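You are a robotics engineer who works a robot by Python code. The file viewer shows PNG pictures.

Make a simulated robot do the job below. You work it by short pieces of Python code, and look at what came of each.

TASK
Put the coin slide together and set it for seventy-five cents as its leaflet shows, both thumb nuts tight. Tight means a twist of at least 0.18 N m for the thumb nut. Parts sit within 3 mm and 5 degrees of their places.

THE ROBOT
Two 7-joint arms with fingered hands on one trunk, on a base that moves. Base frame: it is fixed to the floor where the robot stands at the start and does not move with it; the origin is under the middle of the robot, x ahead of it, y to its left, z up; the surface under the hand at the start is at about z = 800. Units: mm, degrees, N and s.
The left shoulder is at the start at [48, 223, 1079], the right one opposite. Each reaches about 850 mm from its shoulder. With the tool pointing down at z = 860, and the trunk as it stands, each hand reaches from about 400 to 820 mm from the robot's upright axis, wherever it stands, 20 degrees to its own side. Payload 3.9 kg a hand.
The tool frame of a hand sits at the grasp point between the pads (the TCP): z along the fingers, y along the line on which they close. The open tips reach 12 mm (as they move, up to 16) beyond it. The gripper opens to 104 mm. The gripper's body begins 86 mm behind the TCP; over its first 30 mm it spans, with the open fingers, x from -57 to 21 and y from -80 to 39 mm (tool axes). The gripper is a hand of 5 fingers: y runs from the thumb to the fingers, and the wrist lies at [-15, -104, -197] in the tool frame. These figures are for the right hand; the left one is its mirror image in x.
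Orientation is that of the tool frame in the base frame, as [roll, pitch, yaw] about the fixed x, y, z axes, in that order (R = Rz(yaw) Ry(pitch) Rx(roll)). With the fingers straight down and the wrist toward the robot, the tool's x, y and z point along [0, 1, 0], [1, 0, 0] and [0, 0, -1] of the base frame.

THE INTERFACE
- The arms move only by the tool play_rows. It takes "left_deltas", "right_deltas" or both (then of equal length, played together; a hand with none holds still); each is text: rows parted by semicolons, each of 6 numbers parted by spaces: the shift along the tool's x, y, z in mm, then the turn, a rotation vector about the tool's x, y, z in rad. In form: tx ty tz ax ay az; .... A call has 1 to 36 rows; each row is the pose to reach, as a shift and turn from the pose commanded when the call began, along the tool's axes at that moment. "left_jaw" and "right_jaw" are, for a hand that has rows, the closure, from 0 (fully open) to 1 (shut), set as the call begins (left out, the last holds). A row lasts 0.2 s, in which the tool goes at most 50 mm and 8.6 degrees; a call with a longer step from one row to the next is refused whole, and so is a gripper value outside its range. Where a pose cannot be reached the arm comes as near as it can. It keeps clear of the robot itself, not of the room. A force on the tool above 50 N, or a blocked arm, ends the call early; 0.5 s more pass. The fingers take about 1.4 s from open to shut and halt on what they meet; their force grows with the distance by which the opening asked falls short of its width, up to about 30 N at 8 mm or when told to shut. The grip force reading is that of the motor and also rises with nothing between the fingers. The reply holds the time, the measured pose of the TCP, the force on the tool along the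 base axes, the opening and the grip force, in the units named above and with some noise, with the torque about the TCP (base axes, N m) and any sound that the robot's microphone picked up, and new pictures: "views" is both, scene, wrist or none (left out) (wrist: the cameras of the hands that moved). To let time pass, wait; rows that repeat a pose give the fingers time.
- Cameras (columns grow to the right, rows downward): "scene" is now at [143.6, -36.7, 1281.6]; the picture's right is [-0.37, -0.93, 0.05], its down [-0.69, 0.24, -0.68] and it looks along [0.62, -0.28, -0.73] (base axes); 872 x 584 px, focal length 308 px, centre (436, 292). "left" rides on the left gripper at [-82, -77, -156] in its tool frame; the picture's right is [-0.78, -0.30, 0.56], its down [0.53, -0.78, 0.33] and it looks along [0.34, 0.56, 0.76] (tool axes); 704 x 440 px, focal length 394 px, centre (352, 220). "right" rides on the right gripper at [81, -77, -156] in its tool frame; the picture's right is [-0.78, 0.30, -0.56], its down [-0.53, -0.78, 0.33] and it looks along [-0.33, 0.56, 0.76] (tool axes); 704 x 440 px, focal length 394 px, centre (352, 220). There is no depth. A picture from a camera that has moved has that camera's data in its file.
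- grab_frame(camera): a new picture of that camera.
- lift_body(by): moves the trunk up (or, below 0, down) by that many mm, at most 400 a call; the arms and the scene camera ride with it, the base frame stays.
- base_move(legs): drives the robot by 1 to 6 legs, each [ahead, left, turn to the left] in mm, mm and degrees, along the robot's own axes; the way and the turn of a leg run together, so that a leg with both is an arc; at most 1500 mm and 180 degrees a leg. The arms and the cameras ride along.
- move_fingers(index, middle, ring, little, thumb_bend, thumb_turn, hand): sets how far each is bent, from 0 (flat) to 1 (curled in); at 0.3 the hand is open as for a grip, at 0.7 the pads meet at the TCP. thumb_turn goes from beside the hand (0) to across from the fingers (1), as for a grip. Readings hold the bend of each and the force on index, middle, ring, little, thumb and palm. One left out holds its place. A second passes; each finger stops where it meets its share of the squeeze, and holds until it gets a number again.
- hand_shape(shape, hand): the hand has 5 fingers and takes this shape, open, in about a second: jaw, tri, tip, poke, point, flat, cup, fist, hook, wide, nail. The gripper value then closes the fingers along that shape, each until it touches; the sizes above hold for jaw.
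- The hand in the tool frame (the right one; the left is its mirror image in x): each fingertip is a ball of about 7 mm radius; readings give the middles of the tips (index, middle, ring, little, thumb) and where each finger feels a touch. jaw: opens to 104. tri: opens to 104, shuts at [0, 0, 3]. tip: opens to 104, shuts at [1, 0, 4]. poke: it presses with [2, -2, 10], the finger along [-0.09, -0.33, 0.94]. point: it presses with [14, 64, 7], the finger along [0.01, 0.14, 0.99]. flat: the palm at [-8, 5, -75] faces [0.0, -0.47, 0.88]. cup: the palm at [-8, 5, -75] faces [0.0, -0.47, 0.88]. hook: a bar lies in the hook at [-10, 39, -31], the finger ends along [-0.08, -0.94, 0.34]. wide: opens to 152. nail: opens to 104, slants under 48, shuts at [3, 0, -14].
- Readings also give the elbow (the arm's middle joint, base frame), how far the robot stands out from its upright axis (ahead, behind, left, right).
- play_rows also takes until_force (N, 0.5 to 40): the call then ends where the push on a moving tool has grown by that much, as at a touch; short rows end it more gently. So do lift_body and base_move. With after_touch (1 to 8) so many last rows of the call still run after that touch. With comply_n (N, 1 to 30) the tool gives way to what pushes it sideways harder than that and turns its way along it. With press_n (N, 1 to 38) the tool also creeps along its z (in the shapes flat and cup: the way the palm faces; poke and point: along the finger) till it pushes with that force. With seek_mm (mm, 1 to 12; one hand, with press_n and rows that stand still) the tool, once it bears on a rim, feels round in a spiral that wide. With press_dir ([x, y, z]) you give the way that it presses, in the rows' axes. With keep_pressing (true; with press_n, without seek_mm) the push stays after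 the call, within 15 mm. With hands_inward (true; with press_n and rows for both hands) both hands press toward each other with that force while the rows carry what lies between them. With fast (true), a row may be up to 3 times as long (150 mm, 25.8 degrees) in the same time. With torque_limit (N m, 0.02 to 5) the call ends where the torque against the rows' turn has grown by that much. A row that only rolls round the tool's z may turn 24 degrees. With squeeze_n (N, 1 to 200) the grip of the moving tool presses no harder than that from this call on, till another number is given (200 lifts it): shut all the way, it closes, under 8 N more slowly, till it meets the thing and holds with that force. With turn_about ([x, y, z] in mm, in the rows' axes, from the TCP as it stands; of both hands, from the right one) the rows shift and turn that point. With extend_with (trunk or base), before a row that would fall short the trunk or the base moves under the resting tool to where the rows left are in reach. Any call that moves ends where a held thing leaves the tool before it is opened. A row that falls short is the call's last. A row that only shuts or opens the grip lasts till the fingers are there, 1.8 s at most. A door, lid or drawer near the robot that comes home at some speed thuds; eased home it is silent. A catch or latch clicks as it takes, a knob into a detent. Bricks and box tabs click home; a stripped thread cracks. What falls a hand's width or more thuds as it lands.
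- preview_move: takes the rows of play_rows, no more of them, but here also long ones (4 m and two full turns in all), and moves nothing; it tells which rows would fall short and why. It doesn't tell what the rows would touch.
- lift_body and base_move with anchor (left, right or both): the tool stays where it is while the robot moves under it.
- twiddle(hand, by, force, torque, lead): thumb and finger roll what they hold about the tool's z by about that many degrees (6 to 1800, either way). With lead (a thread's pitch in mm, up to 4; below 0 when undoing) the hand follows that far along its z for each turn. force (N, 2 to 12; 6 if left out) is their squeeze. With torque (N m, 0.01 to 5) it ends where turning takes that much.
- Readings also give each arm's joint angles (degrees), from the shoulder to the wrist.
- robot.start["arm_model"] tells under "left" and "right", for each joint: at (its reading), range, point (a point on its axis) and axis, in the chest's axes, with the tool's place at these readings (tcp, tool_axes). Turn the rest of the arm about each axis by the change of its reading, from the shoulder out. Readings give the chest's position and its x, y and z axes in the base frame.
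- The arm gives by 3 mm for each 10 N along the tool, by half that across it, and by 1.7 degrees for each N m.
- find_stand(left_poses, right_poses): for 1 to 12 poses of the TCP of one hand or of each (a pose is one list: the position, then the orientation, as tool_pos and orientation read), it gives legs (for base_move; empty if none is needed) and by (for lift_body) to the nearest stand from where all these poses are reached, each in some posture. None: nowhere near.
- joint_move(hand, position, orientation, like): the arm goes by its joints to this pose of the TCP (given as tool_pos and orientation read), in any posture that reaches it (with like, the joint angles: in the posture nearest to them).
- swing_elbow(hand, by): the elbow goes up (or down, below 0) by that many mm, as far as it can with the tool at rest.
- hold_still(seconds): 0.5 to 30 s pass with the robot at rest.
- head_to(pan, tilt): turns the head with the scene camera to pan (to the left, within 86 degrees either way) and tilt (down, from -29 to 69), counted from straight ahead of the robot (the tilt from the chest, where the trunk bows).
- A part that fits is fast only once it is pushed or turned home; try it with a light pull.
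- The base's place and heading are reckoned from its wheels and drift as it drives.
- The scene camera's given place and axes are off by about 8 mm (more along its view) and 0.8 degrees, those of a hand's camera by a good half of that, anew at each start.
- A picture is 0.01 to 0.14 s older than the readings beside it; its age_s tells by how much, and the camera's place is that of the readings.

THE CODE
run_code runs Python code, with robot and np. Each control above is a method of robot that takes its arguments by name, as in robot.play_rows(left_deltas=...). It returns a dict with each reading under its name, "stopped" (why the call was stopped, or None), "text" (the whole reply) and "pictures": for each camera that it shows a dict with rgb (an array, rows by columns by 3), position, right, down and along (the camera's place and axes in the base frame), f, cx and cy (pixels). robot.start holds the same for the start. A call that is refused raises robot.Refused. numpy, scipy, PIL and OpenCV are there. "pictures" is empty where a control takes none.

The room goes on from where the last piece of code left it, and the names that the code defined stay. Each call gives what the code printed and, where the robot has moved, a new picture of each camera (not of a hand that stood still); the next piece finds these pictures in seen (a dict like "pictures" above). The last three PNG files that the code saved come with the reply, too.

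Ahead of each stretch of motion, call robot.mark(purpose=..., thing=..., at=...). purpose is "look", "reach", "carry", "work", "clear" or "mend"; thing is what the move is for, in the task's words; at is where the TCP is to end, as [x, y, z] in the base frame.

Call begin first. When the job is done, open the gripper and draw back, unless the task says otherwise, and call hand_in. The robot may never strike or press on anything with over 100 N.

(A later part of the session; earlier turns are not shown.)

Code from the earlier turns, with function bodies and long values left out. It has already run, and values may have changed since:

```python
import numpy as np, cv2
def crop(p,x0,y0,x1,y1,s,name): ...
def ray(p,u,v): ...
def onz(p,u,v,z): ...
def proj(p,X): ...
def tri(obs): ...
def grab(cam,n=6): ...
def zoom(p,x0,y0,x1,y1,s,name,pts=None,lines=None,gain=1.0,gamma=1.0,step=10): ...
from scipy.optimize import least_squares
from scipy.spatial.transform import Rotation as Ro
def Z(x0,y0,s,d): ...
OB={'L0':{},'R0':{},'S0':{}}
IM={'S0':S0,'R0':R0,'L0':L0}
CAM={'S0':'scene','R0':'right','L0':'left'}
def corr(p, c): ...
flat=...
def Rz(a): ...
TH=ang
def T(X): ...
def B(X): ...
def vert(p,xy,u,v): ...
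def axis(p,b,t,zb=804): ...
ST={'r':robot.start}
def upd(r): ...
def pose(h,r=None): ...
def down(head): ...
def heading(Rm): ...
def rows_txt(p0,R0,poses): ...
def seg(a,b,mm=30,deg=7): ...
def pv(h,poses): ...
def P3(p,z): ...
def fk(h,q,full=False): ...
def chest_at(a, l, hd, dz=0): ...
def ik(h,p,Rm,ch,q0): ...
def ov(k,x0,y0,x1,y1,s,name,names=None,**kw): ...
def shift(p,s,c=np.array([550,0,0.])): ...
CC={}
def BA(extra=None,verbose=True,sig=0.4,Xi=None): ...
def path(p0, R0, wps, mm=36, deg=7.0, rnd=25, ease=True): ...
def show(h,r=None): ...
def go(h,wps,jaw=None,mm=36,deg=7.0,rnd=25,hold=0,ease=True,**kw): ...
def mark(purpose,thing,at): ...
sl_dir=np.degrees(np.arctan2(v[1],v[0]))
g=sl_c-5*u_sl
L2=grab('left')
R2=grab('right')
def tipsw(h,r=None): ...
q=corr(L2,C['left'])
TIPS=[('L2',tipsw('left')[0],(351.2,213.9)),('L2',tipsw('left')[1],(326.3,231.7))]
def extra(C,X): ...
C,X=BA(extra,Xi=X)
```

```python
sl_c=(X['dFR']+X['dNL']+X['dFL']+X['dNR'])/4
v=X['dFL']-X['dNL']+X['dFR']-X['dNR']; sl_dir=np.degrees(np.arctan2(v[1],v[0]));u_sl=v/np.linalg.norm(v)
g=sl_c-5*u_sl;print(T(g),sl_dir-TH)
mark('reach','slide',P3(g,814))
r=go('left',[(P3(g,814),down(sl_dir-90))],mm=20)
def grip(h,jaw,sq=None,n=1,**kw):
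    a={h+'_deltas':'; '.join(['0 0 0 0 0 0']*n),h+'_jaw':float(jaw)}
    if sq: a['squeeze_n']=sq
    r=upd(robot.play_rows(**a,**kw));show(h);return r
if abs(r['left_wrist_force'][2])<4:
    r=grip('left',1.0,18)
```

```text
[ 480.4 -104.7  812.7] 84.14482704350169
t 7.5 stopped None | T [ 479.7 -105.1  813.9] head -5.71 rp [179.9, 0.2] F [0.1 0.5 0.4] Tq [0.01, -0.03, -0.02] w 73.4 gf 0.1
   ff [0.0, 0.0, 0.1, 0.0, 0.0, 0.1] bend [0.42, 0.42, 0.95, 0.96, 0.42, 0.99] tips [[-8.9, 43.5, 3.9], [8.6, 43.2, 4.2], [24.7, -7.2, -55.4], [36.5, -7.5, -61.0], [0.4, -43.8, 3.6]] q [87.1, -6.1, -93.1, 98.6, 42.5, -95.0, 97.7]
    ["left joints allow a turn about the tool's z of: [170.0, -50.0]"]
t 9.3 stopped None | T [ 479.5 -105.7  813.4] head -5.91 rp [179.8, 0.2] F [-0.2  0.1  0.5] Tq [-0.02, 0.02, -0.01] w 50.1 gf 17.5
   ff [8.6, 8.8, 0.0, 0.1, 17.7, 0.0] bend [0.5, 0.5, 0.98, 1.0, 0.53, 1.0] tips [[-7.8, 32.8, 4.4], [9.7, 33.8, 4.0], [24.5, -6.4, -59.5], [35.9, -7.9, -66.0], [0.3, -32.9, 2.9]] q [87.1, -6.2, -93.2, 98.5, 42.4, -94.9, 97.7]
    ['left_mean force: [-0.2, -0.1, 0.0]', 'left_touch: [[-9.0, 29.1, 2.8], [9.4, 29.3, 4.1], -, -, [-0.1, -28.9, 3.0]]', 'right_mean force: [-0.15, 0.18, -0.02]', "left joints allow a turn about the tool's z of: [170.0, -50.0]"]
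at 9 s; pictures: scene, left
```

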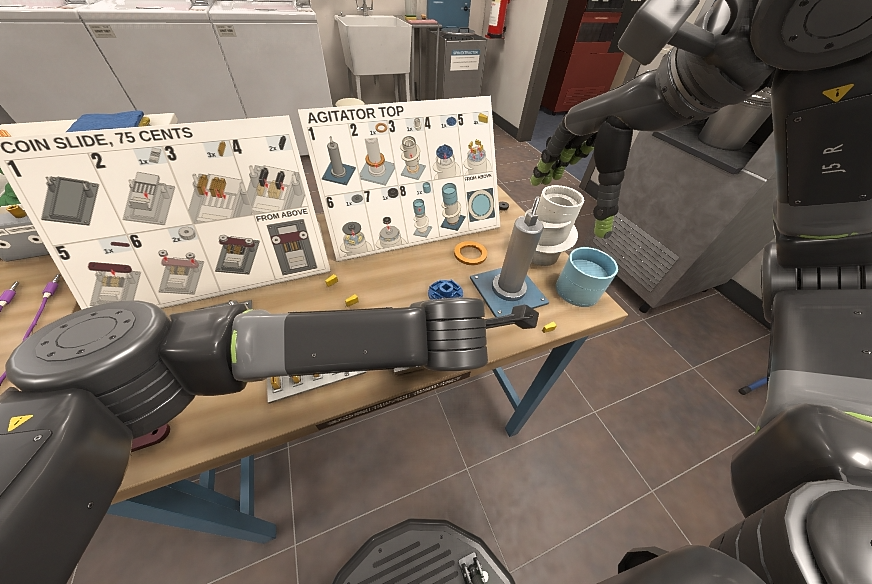

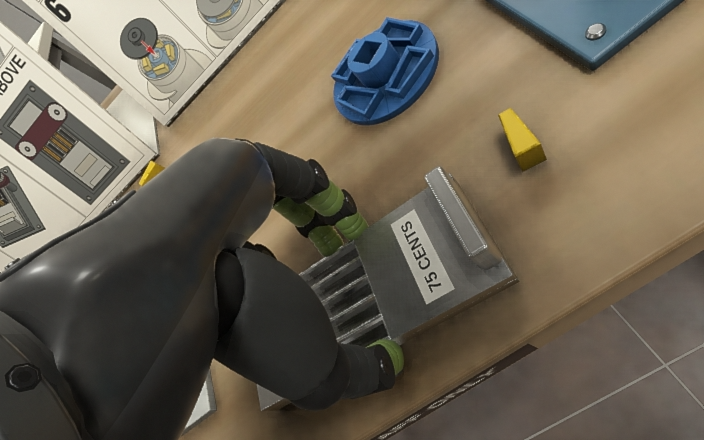

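```python
L3=grab('left',3);r3=ST['r']
hc=(X['sNL']+X['sNR']+X['sFL']+X['sFR'])/4;print(T(hc),T((X['rNL']+X['rNR']+X['rFL']+X['rFR'])/4))
hc=(X['rNL']+X['rNR']+X['rFL']+X['rFR'])/4
tg=hc+B([-5,0,0])
p0,R0_=pose('left')
wps=[(P3(p0,875),R0_),(P3(tg,900),down(TH-90)),(P3(tg,876),down(TH-90))]
print(pv('left',wps))
mark('carry','slide',P3(tg,830))
r=go('left',wps,mm=32,deg=6,rnd=40)
L4=grab('left');IM['L4']=L4;CAM['L4']='left';r4=r
q=corr(L4,C['left'])
zoom(L4,200,100,600,440,3.5,'a.png',pts=np.r_[proj(q,np.array(list(X.values()))),proj(q,tipsw('left'))],step=20,gamma=0.8)
```

```text
[623.2 246.1 806.8] [621.9 244.8 821.3]
every row is in reach
left fingertips at the last pose, as now bent (base frame): [[643.0, -58.0, 874.0], [658.0, -65.0, 874.0], [689.0, -35.0, 938.0], [700.0, -39.0, 944.0], [677.0, -1.0, 875.0]]
t 13.4 stopped None | T [617.8 246.8 878. ] head -90.01 rp [-179.7, -0.2] F [ 0.1 -0.  -2.6] Tq [-0.03, -0.01, 0.01] w 48.7 gf 17.9
   ff [8.1, 8.7, 0.0, 0.0, 16.8, 0.1] bend [0.5, 0.5, 1.0, 1.0, 0.55, 1.0] tips [[-7.8, 32.8, 4.4], [9.7, 33.8, 4.0], [26.0, -4.8, -65.7], [37.1, -5.1, -71.1], [0.3, -32.9, 2.9]] q [87.9, 43.9, -73.6, 77.0, 112.2, -78.2, -59.9]
    ['left_touch: [[-8.3, 27.7, 4.4], [8.4, 27.6, 3.7], -, -, [-0.5, -29.9, 3.0]]', "left joints allow a turn about the tool's z of: [110.0, -220.0]"]
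at 13 s; pictures: scene, left, a.png
```

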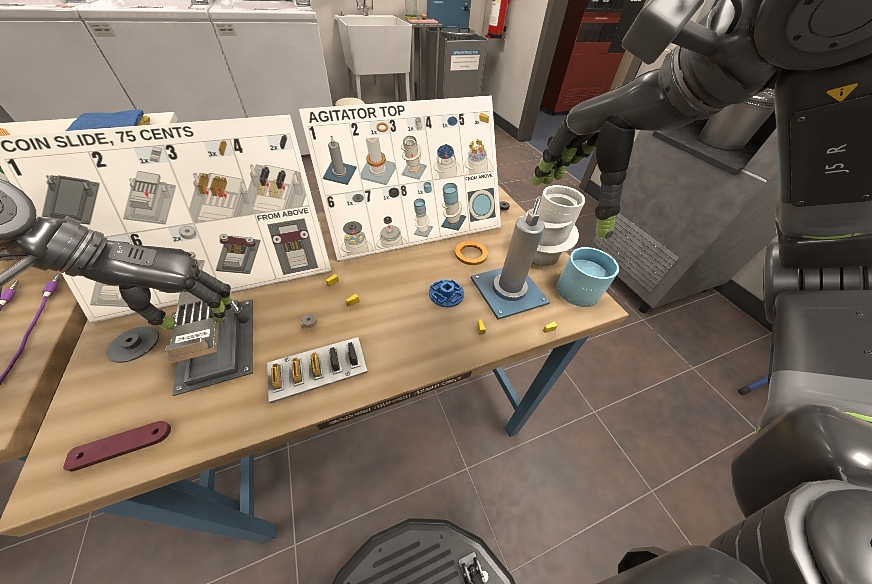

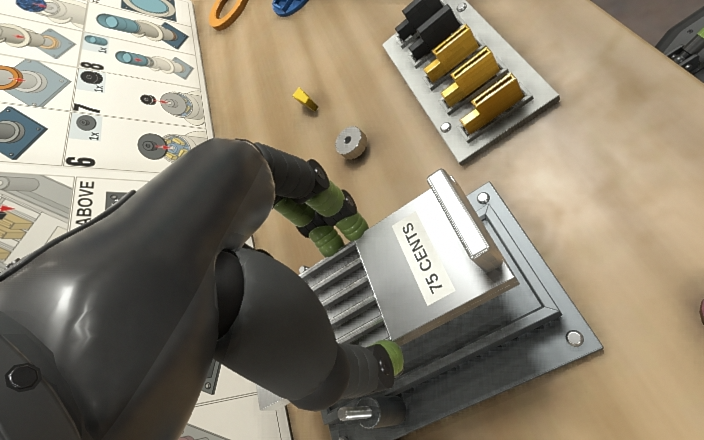

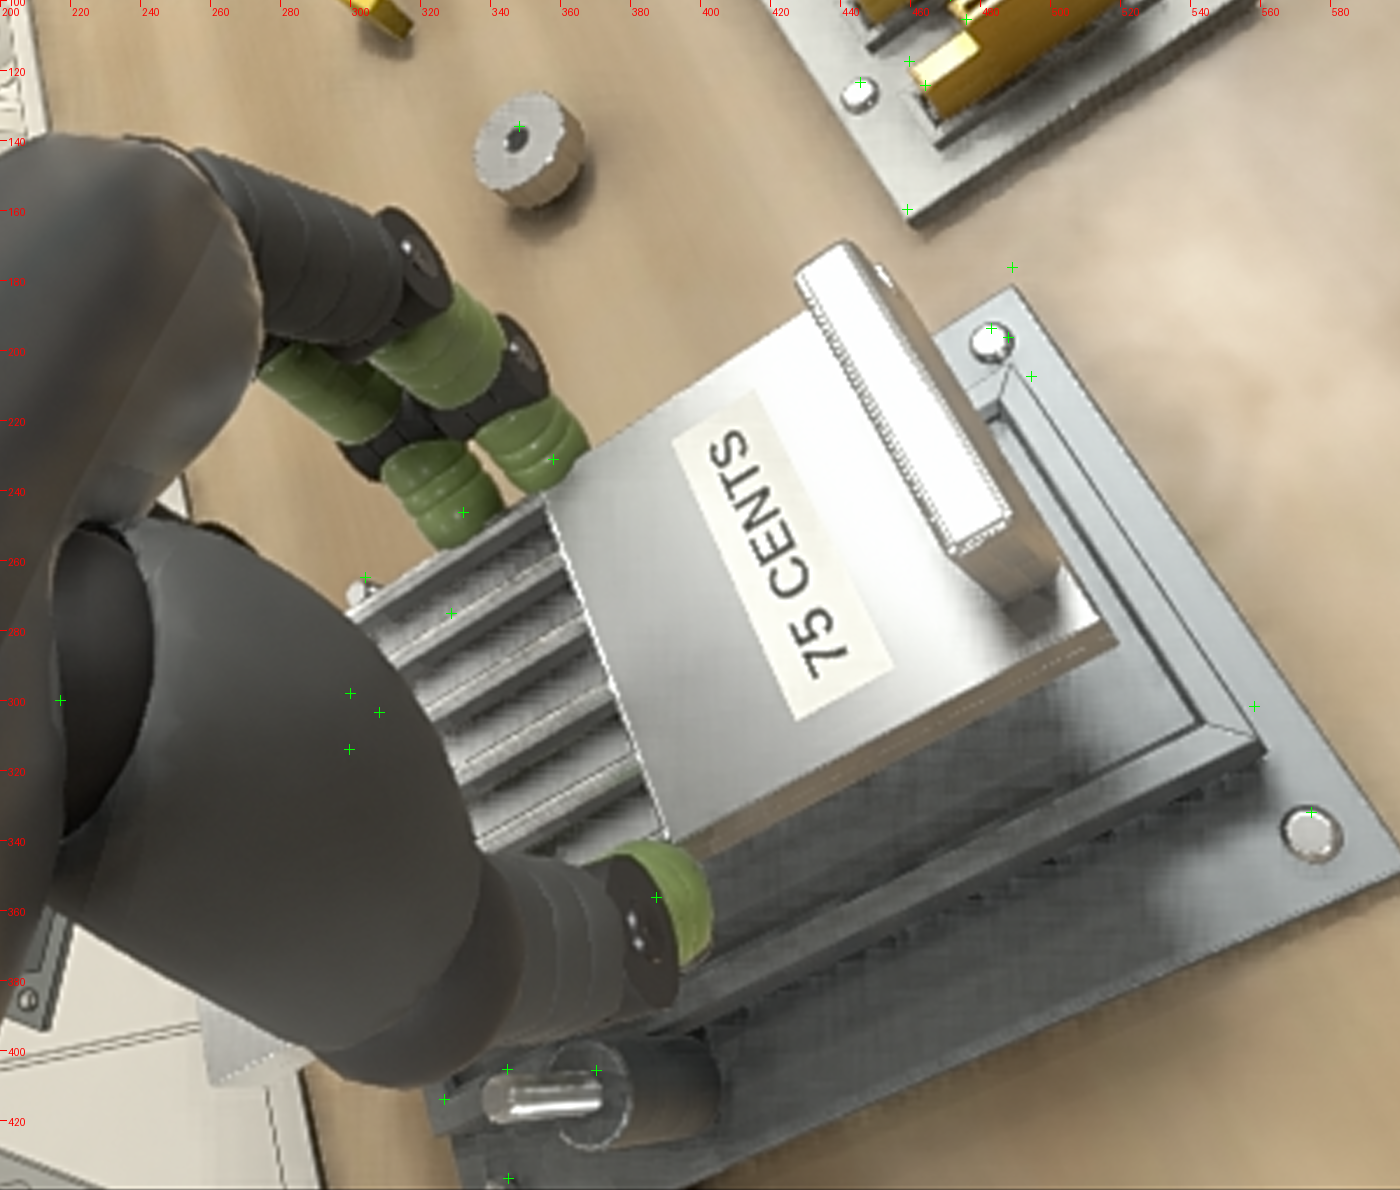

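```python
zoom(L4,440,160,620,370,6,'a.png',gamma=0.9)
zoom(L4,320,0,570,175,5.5,'b.png',gamma=0.9)
zoom(L4,240,370,420,440,7,'c.png',gamma=0.7)
```

```text
at 13 s; pictures: a.png, b.png, c.png
```

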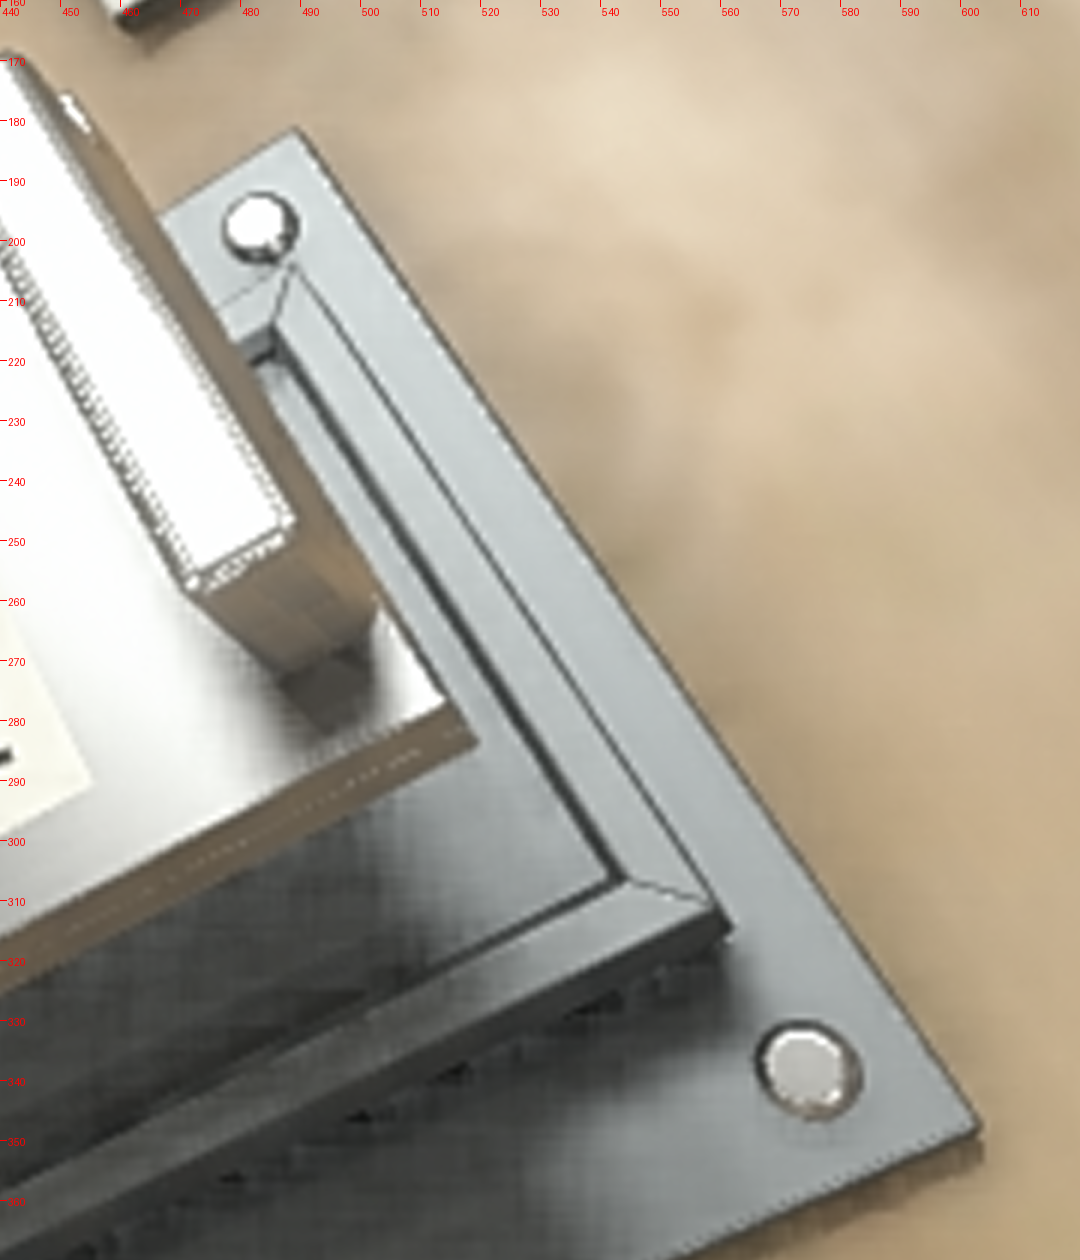

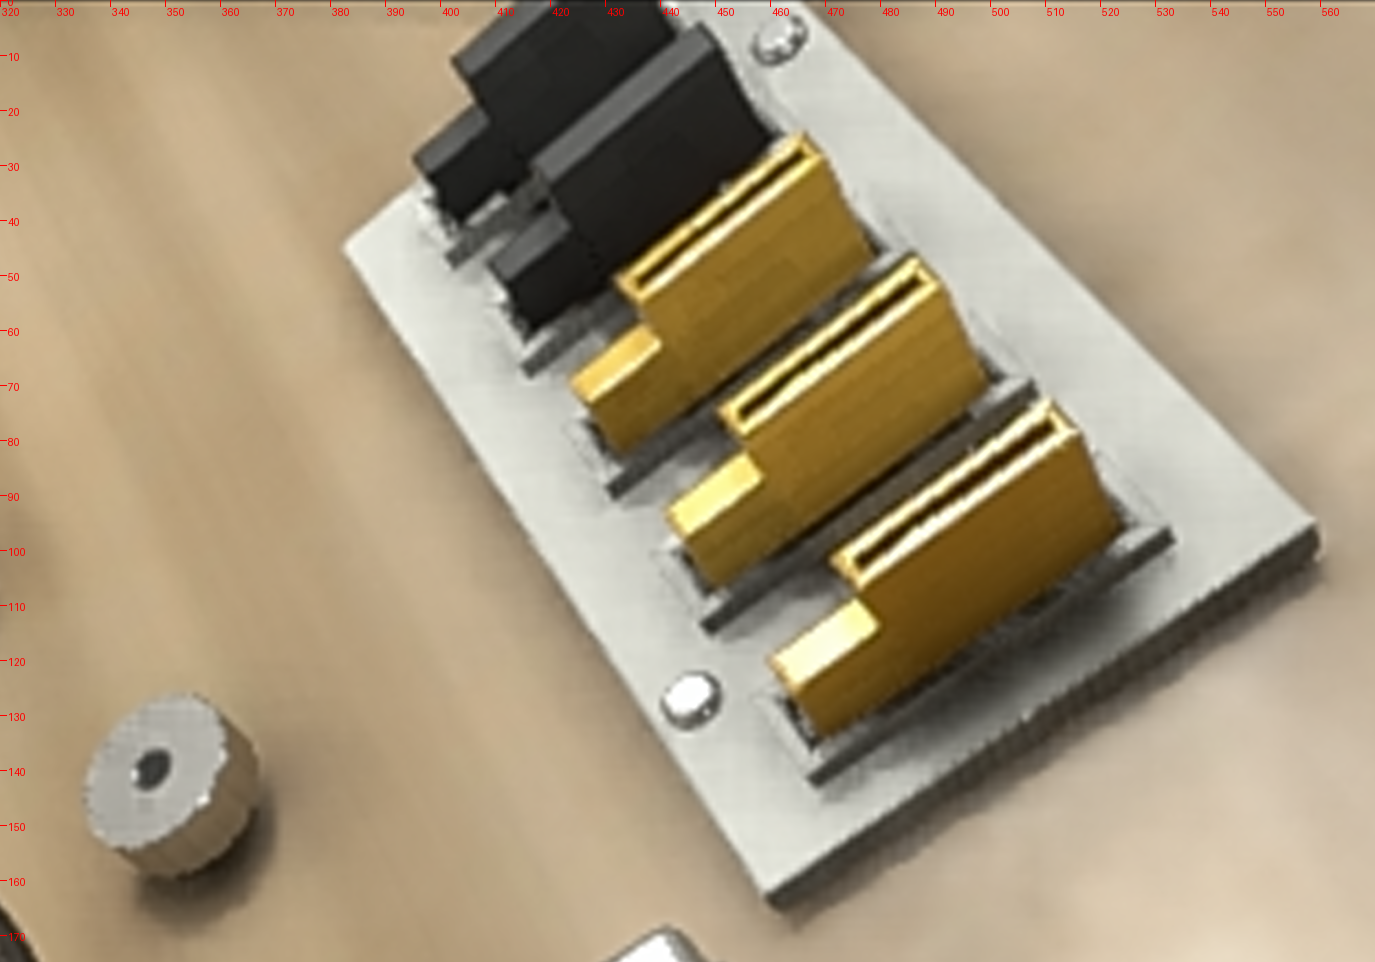

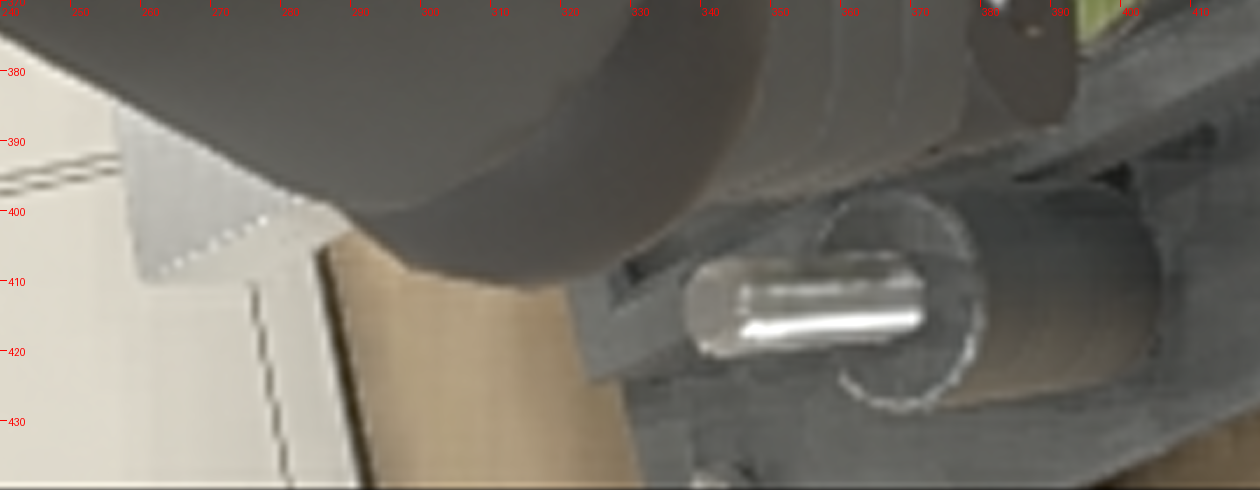

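```python
OB['L4']=Z(440,160,6,dict(sNR=(258,225),sNL=(806,1068),pNR=(297,127),pNL=(982,1128),rNR=(292,262),rNL=(713,904),iNL=(625,877),iNR=(272,327)))
OB['L4'].update(Z(320,0,5.5,dict(nut1=(153,769),hFR=(342,246),hFL=(765,893),hNL=(1316,522),hs1=(690,698),hs2=(778,38),
 b1FR=(830,558),b1FL=(857,590),b1NR=(1051,399),b1NL=(1081,430),b2FR=(716,409),b2FL=(741,437),b2NR=(914,256),b2NL=(942,282),b3FR=(614,279),b3FL=(636,304),b3NR=(801,132),b3NL=(826,156),b4FR=(530,163),b4FL=(551,186),b4NR=(699,25),b4NL=(720,45),b5FR=(451,59),b5FL=(469,81),
 t1FR=(767,660),t1FL=(795,692),t2FR=(664,515),t2FL=(688,543),t3FR=(569,381),t3FL=(589,406))))
OB['L4'].update(Z(240,370,7,dict(stL=(720,307),poL=(899,302),rFL=(589,381),iFL=(612,288))))
OB['L0'].update(Z(390,115,7,dict(iNL=(263,952),iNR=(613,906),iFL=(246,233),iFR=(559,146))))
OB['R0'].update(Z(0,0,7,dict(iNR=(400,327),iFR=(1228,168))))
flat.append(['iNL','iNR','iFL','iFR'])
C,X=BA(extra,Xi=X);print(extra(C,X))
for n in X:
    if n[0] in 'srpnhi' or n[:2] in('br','b1','t1','b5'): print(n,X[n],T(X[n]))
# slide model in its own frame (origin: centre of top face, x toward far end)
sl_c=(X['dFR']+X['dNL']+X['dFL']+X['dNR'])/4
v=X['dFL']-X['dNL']+X['dFR']-X['dNR']; sl_dir=np.degrees(np.arctan2(v[1],v[0]))
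SM={n:Rz(-sl_dir)@(X[n]-sl_c) for n in X if n[0]=='d' or n[:2]=='lb'}
for n in SM: print(n,SM[n])
zoom(L4,370,165,530,345,6,'a.png',gamma=1.6)
```

```text
scene [-3.99, 1.92, 2.29, -0.25, -0.27, -0.1]
right [-0.08, -2.1, 4.63, -0.01, -0.12, 0.33]
left [-4.1, 2.44, -1.29, 0.31, 0.07, -0.16]
{0: [-1.81, -0.34, -0.06]}
L0 rms 0.3 [0.09, 0.06, -0.48, -0.02, 0.04, -0.0] {'iNL': [-1.2, 0.4]}
R0 rms 0.23 [-0.14, -0.11, 0.13, 0.01, -0.0, 0.06] {}
S0 rms 0.26 [-0.1, -0.09, 0.1, 0.04, -0.04, -0.03] {}
S1 rms 0.26 [0.08, 0.1, -0.1, -0.04, 0.03, 0.02] {}
R1 rms 0.35 [0.14, 0.09, -0.11, -0.01, -0.0, -0.05] {}
L1 rms 0.43 [-0.04, -0.03, -0.28, -0.04, -0.0, -0.03] {}
L2 rms 0.18 [-0.37, -0.04, 0.24, 0.04, -0.06, 0.05] {}
L4 rms 0.24 [0.19, 0.15, 0.51, 0.01, 0.01, -0.02] {}
[-0.3 -0.1  0.7 -0.5]
b1FL [541.3 -74.6 827.9] [523.8 155.6 827.9]
b1FR [538.6 -80.6 827.9] [523.8 148.9 827.9]
b1NL [516.1 -63.  827.9] [496.1 155.8 827.9]
b1NR [513.5 -68.7 827.9] [496.1 149.4 827.9]
b5FL [ 491.6 -183.5  827.9] [523.5  35.9 827.9]
b5FR [ 489.  -189.4  827.9] [523.6  29.4 827.9]
b5NL [ 466.6 -172.2  827.9] [496.1  35.8 827.9]
b5NR [ 464.1 -177.7  827.9] [496.1  29.8 827.9]
brL [606.8 161.3 809.4] [486.1 397.4 809.4]
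brR [573.2  83.8 809.4] [487.5 313.  809.4]
hFL [571.7 -74.5 805.9] [551.5 168.2 805.9]
hFR [ 509.1 -212.5  805.9] [551.5  16.7 805.9]
hNL [506.6 -45.1 805.9] [480.1 168.1 805.9]
hNR [ 444.1 -182.9  805.9] [480.   16.8 805.9]
hs1 [ 553.7 -100.2  807.7] [545.7 137.4 807.7]
hs2 [ 462.1 -157.1  807.7] [485.8  47.7 807.7]
iFL [748.6 -36.1 818.6] [696.7 276.2 818.6]
iFR [722.2 -88.8 818.6] [694.4 217.3 818.6]
iNL [619.2  23.7 818.6] [554.1 277.3 818.6]
iNR [594.6 -30.7 818.6] [554.2 217.6 818.6]
nut1 [ 597.9 -168.3  814.2] [614.1  93.6 814.2]
pFL [771.4 -16.8 803.3] [709.5 303.2 803.3]
pFR [ 725.1 -118.   803.3] [709.1 191.9 803.3]
pNL [619.   52.3 803.3] [542.2 303.2 803.3]
pNR [572.8 -49.5 803.3] [542.1 191.5 803.3]
poL [721.1  -8.7 833.7] [660.3 289.8 833.7]
poR [686.2 -85.2 833.7] [660.2 205.7 833.7]
rFL [755.8 -32.9 818.2] [702.  282.1 818.2]
rFR [727.2 -96.2 818.2] [702.1 212.6 818.2]
rNL [616.9  30.1 818.2] [549.5 282.2 818.2]
rNR [588.1 -33.5 818.2] [549.5 212.3 818.2]
rbNR [588.5 -33.3 804.7] [549.8 212.6 804.7]
sFL [759.9 -20.9 805.8] [700.7 294.8 805.8]
sFR [ 721.2 -106.9  805.8] [700.9 200.5 805.8]
sNL [623.2  40.7 805.8] [550.8 294.4 805.8]
sNR [584.4 -44.9 805.8] [550.8 200.4 805.8]
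stL [720.1  -8.7 858.9] [659.5 289.4 858.9]
stR [685.8 -85.4 858.9] [659.9 205.4 858.9]
t1FL [552.  -79.4 819.1] [535.6 155.6 819.1]
t1FR [549.4 -85.6 819.1] [535.8 148.9 819.1]
dFL [69.7 28.3  0. ]
dFR [ 70.1 -28.3   0. ]
dNL [-70.1  28.    0. ]
dNR [-69.7 -28.    0. ]
dhL [-65.5  20.7  19.2]
dhR [-65.5 -21.3  19.2]
dsFL [31.6 27.7  0. ]
dsFR [ 31.7 -27.9   0. ]
dsNL [-11.3  27.6   0. ]
dsNR [-11.4 -27.8   0. ]
lb1 [-33.  22.   0.]
lb2 [-32.9 -22.6   0. ]
lb3 [-47.  -22.6   0. ]
lb4 [-47.1  21.7   0. ]
at 13 s; pictures: a.png
```

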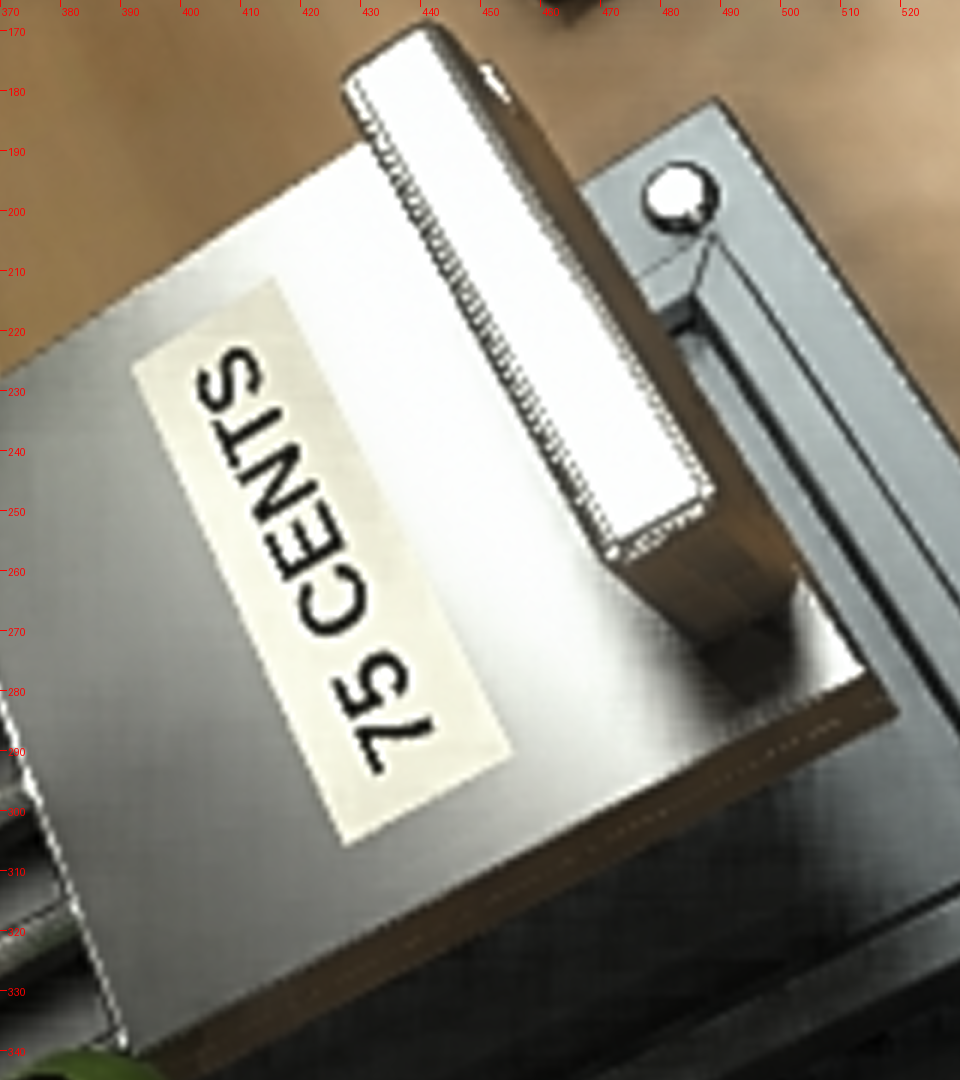

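```python
def fitpose(q,model,obs,p_init,R_init,prior=(20,20,20,10,10,10),sig=0.4):
    ns=list(obs);M=np.array([model[n] for n in ns]);U=np.array([obs[n] for n in ns])
    def pr(x): return p_init+x[:3],Ro.from_rotvec(np.radians(x[3:])).as_matrix()@R_init
    def f(x):
        p,Rm=pr(x);return np.r_[((proj(q,p+M@Rm.T)-U)/sig).ravel(),x/np.array(prior)]
    s=least_squares(f,np.zeros(6),loss='soft_l1',f_scale=2);p,Rm=pr(s.x)
    e=proj(q,p+M@Rm.T)-U
    print('fit',T(p),'rpy(T)',np.round(Ro.from_matrix(Rz(-TH)@Rm).as_euler('xyz',degrees=True),2).tolist(),'rms',round(float(np.sqrt((e**2).mean())),2),{n:np.round(v,1).tolist() for n,v in zip(ns,e) if np.abs(v).max()>1})
    return p,Rm
o=Z(370,165,6,dict(lb1=(345,848),lb2=(132,366),lb3=(273,277),lb4=(514,752),dNL=(865,668),dsNL=(128,1056),dhL=(662,526),dhR=(385,52)))
o.update(Z(240,370,7,dict(dFL=(143,280))));o.update(Z(200,100,3.5,dict(dsNR=(543,494),dsFR=(345,612))))
p4,R4=pose('left',r4)
ps,Rs=fitpose(CC['L4'],SM,o,p4+B([5,0,0]),Rz(TH))
print('in tool',R4.T@(ps-p4))
print('floor',vert(CC['L4'],X['iNR'],440+279/6,160+357/6))
pk=(X['rNL']+X['rNR']+X['rFL']+X['rFR'])/4;print(T(pk),T(p4))
v=X['sFR']+X['sFL']-X['sNR']-X['sNL']+X['pFR']+X['pFL']-X['pNR']-X['pNL'];HH=np.degrees(np.arctan2(v[1],v[0]));print(HH-TH)
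```

```text
fit [624.2 246.5 875.9] rpy(T) [1.56, -0.97, -0.25] rms 1.39 {'dsNR': [0.2, -1.2], 'dsFR': [-4.3, 4.5]}
in tool [6.4 0.3 2.2]
floor (812.8, array([ 1.9, -1.7]))
[625.7 247.3 818.2] [617.8 246.8 878. ]
0.07362027632322565
at 13 s; pictures: none, as the robot has not moved
```

```python
o.pop('dsFR')
ps,Rs=fitpose(CC['L4'],SM,o,p4+B([5,0,0]),Rz(TH))
def tool_for(p_obj,R_obj,p_tool,R_tool,p_goal,R_goal):
    Rd=R_goal@R_obj.T
    return p_goal+Rd@(p_tool-p_obj),Rd@R_tool
pt,Rt=tool_for(ps,Rs,p4,R4,P3(pk,818.3+11+4),Rz(HH))
print(T(pt),Ro.from_matrix(Rt).as_euler('xyz',degrees=True))
mark('carry','slide',pt-[0,0,6])
r=go('left',[(pt,Rt)],mm=14)
L5=grab('left');IM['L5']=L5;CAM['L5']='left';r5=r
zoom(L5,330,130,600,400,4.5,'a.png',gamma=1.2)
```

```text
fit [624.3 246.6 875.9] rpy(T) [1.36, -1.18, -0.08] rms 0.41 {}
[619.3 247.6 835.5] [178.9   1.  -24.3]
t 15.2 stopped None | T [620.1 247.1 835.2] head -89.99 rp [178.7, 1.0] F [ 0.   0.1 -2.7] Tq [0.01, 0.0, 0.01] w 48.7 gf 18.4
   ff [8.0, 8.7, 0.0, 0.0, 16.9, 0.0] bend [0.5, 0.5, 1.0, 1.0, 0.55, 1.0] tips [[-7.8, 32.8, 4.4], [9.7, 33.8, 4.0], [26.0, -4.8, -65.7], [37.1, -5.1, -71.1], [0.3, -32.9, 2.9]] q [83.1, 42.8, -74.3, 73.6, 112.9, -75.3, -64.6]
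    ['left_touch: [[-7.8, 28.3, 4.4], [8.8, 28.2, 4.7], -, -, [0.5, -29.8, 3.1]]', "left joints allow a turn about the tool's z of: [110.0, -220.0]"]
at 15 s; pictures: scene, left, a.png
```

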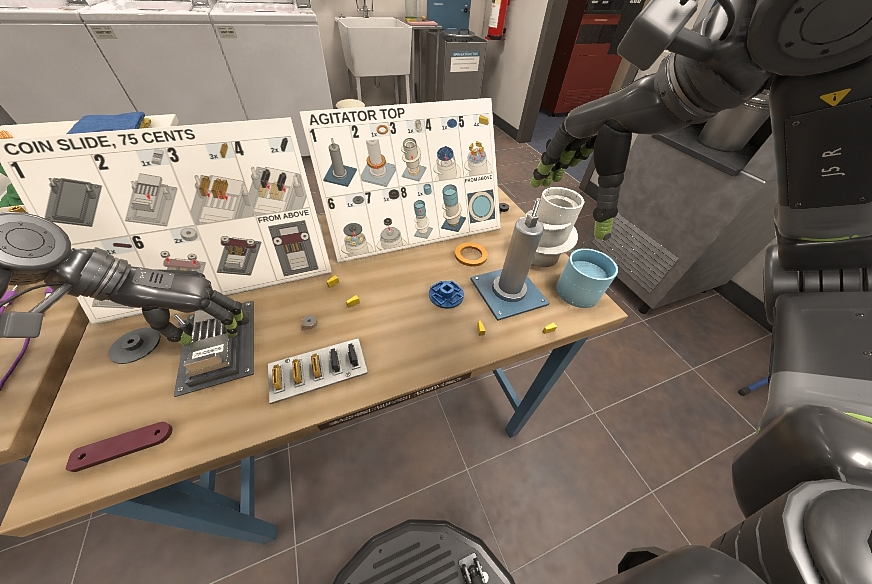

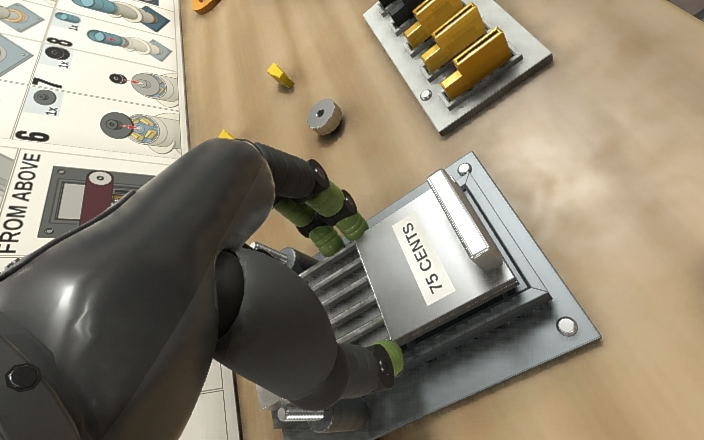

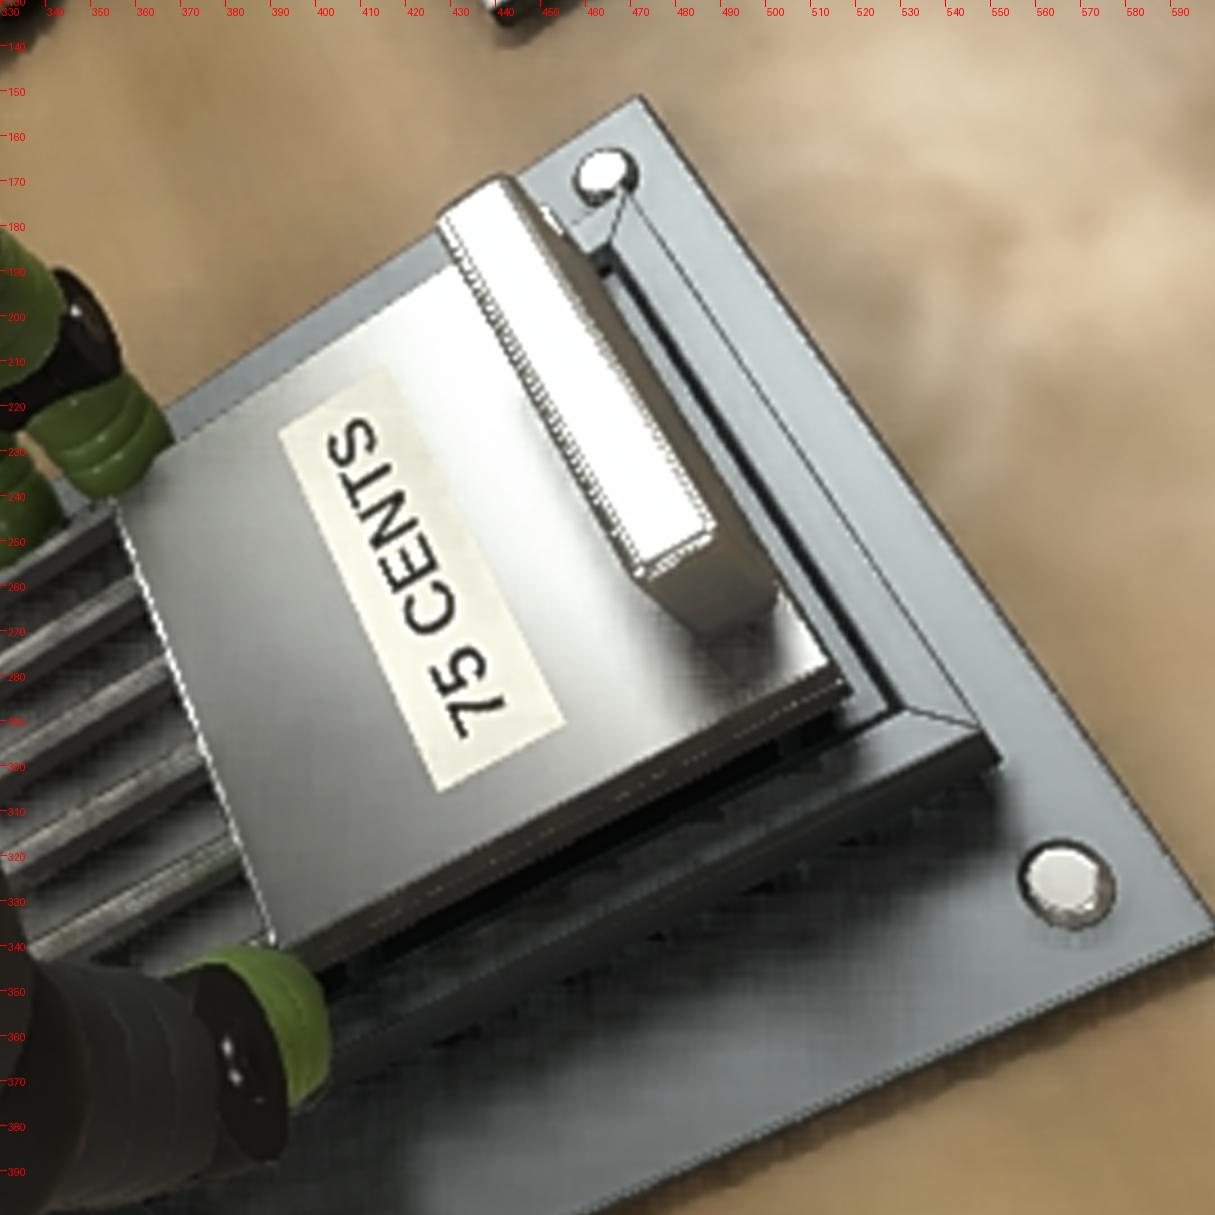

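```python
def loc(k,obs,ps=1.0,rs=0.15,sig=0.4,Xs=None):
    Xs=Xs or X
    ns=list(obs);M=np.array([Xs[n] for n in ns]);U=np.array([obs[n] for n in ns]);c0=C[CAM[k]]
    f=lambda x: np.r_[((proj(corr(IM[k],c0+x),M)-U)/sig).ravel(),x/np.array([ps]*3+[rs]*3)]
    s=least_squares(f,np.zeros(6),loss='soft_l1',f_scale=2);q=corr(IM[k],c0+s.x);e=proj(q,M)-U
    print('loc',k,np.round(s.x,2).tolist(),'rms',round(float(np.sqrt((e**2).mean())),2),{n:np.round(v,1).tolist() for n,v in zip(ns,e) if np.abs(v).max()>1})
    CC[k]=q;return q
OB['L5']=Z(330,130,4.5,dict(sNR=(604,174),sNL=(1064,883),pNR=(640,95),rNR=(627,187),rNL=(983,729),iNL=(901,707),iNR=(607,243)))
OB['L5']['nut1']=(320.5,113.8);OB['L5']['hs1']=(426,95.5)
q=loc('L5',{n:v for n,v in OB['L5'].items() if n not in('nut1','hs1')})
p5,R5=pose('left',r5)
ps5,Rs5=fitpose(q,SM,o,p5+B([6,0,-2]),Rz(TH))
print(T(pk))
zoom(L5,240,380,400,440,7,'a.png',gamma=0.7,pts=proj(q,np.array([X[n] for n in ('stL','poL','rFL','iFL','sFL')]+[ps5+Rs5@SM['dFL'],ps5+Rs5@(SM['dFL']-[0,0,11])])))
```

```text
loc L5 [0.18, 0.24, 1.53, 0.01, 0.09, 0.07] rms 0.31 {}
fit [626.8 246.9 832.5] rpy(T) [-0.27, -0.07, -0.02] rms 0.41 {}
[625.7 247.3 818.2]
at 15 s; pictures: a.png
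```

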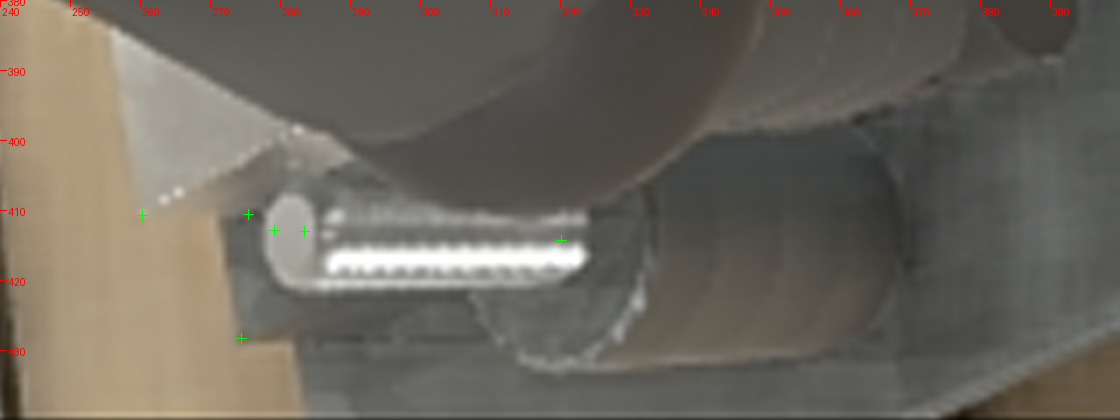

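```python
def steps(h,ds,jaw=None,**kw):
    # ds: list of cumulative table-frame shifts from the commanded pose
    p0,R0_=pose(h)
    a={h+'_deltas':rows_txt(p0,R0_,[(p0+B(d[:3]),(Rz(d[3]) if len(d)>3 else np.eye(3))@R0_) for d in ds])}
    if jaw is not None: a[h+'_jaw']=float(jaw)
    r=upd(robot.play_rows(**a,**kw));show(h);return r
r=steps('left',[(-1.1,0.4,-1)]+[(-1.1,0.4,-z) for z in (2.5,4,5.5,7,8.5,10)],until_force=4)
L6=grab('left',4);IM['L6']=L6;CAM['L6']='left';r6=r
zoom(L6,330,130,600,400,4.5,'a.png',gamma=1.0)
```

```text
t 17.2 stopped stopped in row 7 (left hand): the force on the tool changed by as much as was asked; the commanded pose now lies on the row's line, as far along as the tool got | T [618.  247.  830.6] head -89.89 rp [178.8, 1.0] F [ 0.9  0.2 -1.7] Tq [0.03, 0.0, 0.03] w 48.8 gf 17.6
   ff [8.2, 8.5, 0.0, 0.0, 17.4, 0.0] bend [0.5, 0.5, 1.0, 1.0, 0.54, 1.0] tips [[-7.8, 32.8, 4.4], [9.7, 33.8, 4.0], [26.0, -4.8, -65.7], [37.1, -5.1, -71.1], [0.1, -33.6, 2.8]] q [82.4, 43.0, -74.2, 74.1, 112.5, -74.8, -64.6]
    ['left_touch: [[-7.8, 28.4, 4.7], [8.7, 27.3, 4.1], -, -, [-0.4, -29.1, 3.0]]', "left joints allow a turn about the tool's z of: [110.0, -220.0]", "stopped in row 7 (left hand): the force on the tool changed by as much as was asked; the commanded pose now lies on the row's line, as far along as the tool got"]
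at 17 s; pictures: scene, left, a.png
```

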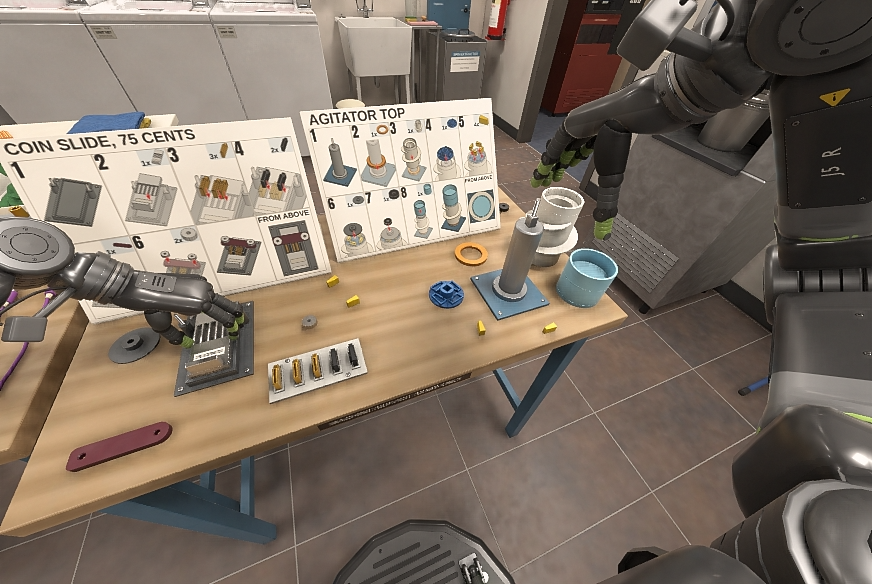

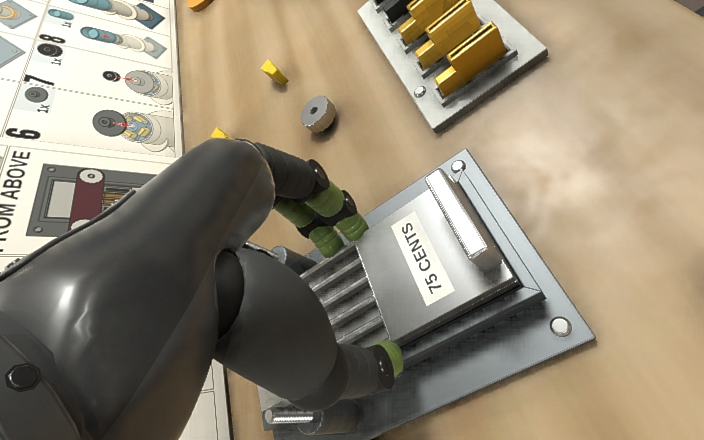

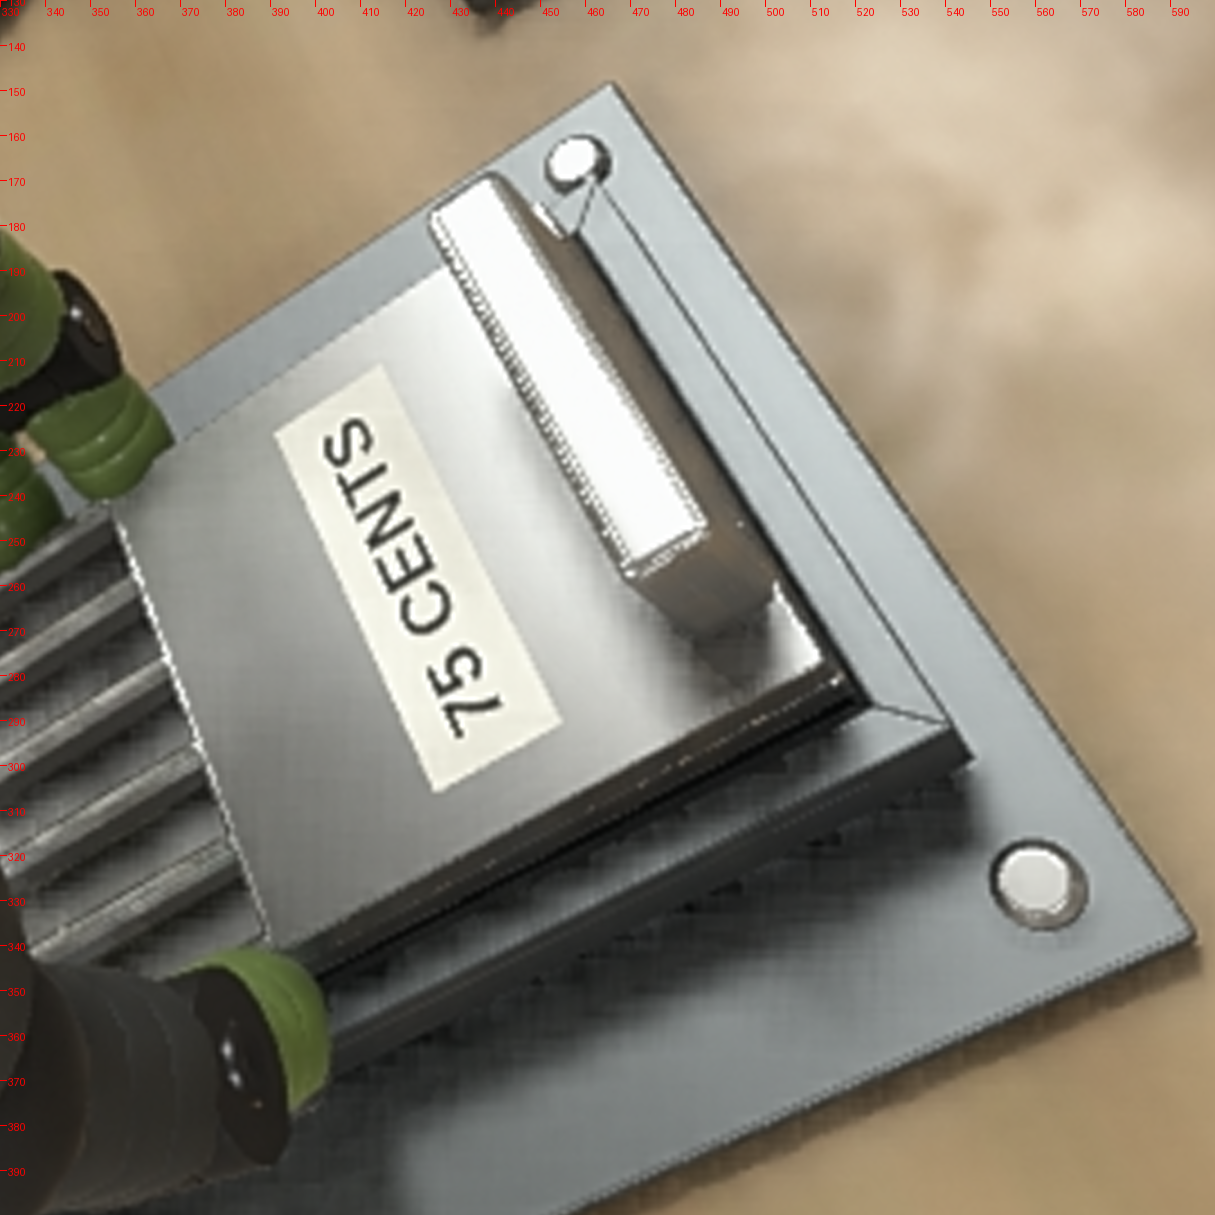

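```python
OB['L6']=Z(330,130,4.5,dict(sNR=(576,161),sNL=(1036,884),pNR=(612,82),pNL=(1196,934),rNR=(597,177),rNL=(951,724),iNL=(870,706),iNR=(577,232)))
q=loc('L6',OB['L6'])
o6=Z(330,130,4.5,dict(lb1=(436,794),lb2=(273,433),lb3=(380,363),lb4=(563,720),dNL=(823,661),dsNL=(272,949),dhL=(668,555),dhR=(459,199),dsNR=(111,502)))
p6,R6=pose('left',r6)
ps6,Rs6=fitpose(q,SM,o6,p6+B([6,0,-2]),Rz(TH))
zoom(L6,480,240,560,320,12,'a.png',gamma=0.7,pts=proj(q,np.array([X['iNL'],ps6+Rs6@SM['dNL'],ps6+Rs6@(SM['dNL']-[0,0,11])])))
zoom(L6,240,380,400,440,7,'b.png',gamma=0.7,pts=proj(q,np.array([X[n] for n in ('stL','poL','rFL','iFL','sFL')]+[ps6+Rs6@SM['dFL'],ps6+Rs6@(SM['dFL']-[0,0,11])])))
```

```text
loc L6 [-0.98, 0.04, -0.72, -0.01, 0.05, 0.07] rms 0.38 {'iNL': [-0.2, -1.0]}
fit [625.3 247.1 827.2] rpy(T) [-0.56, 0.61, 0.15] rms 0.36 {}
at 17 s; pictures: a.png, b.png
```

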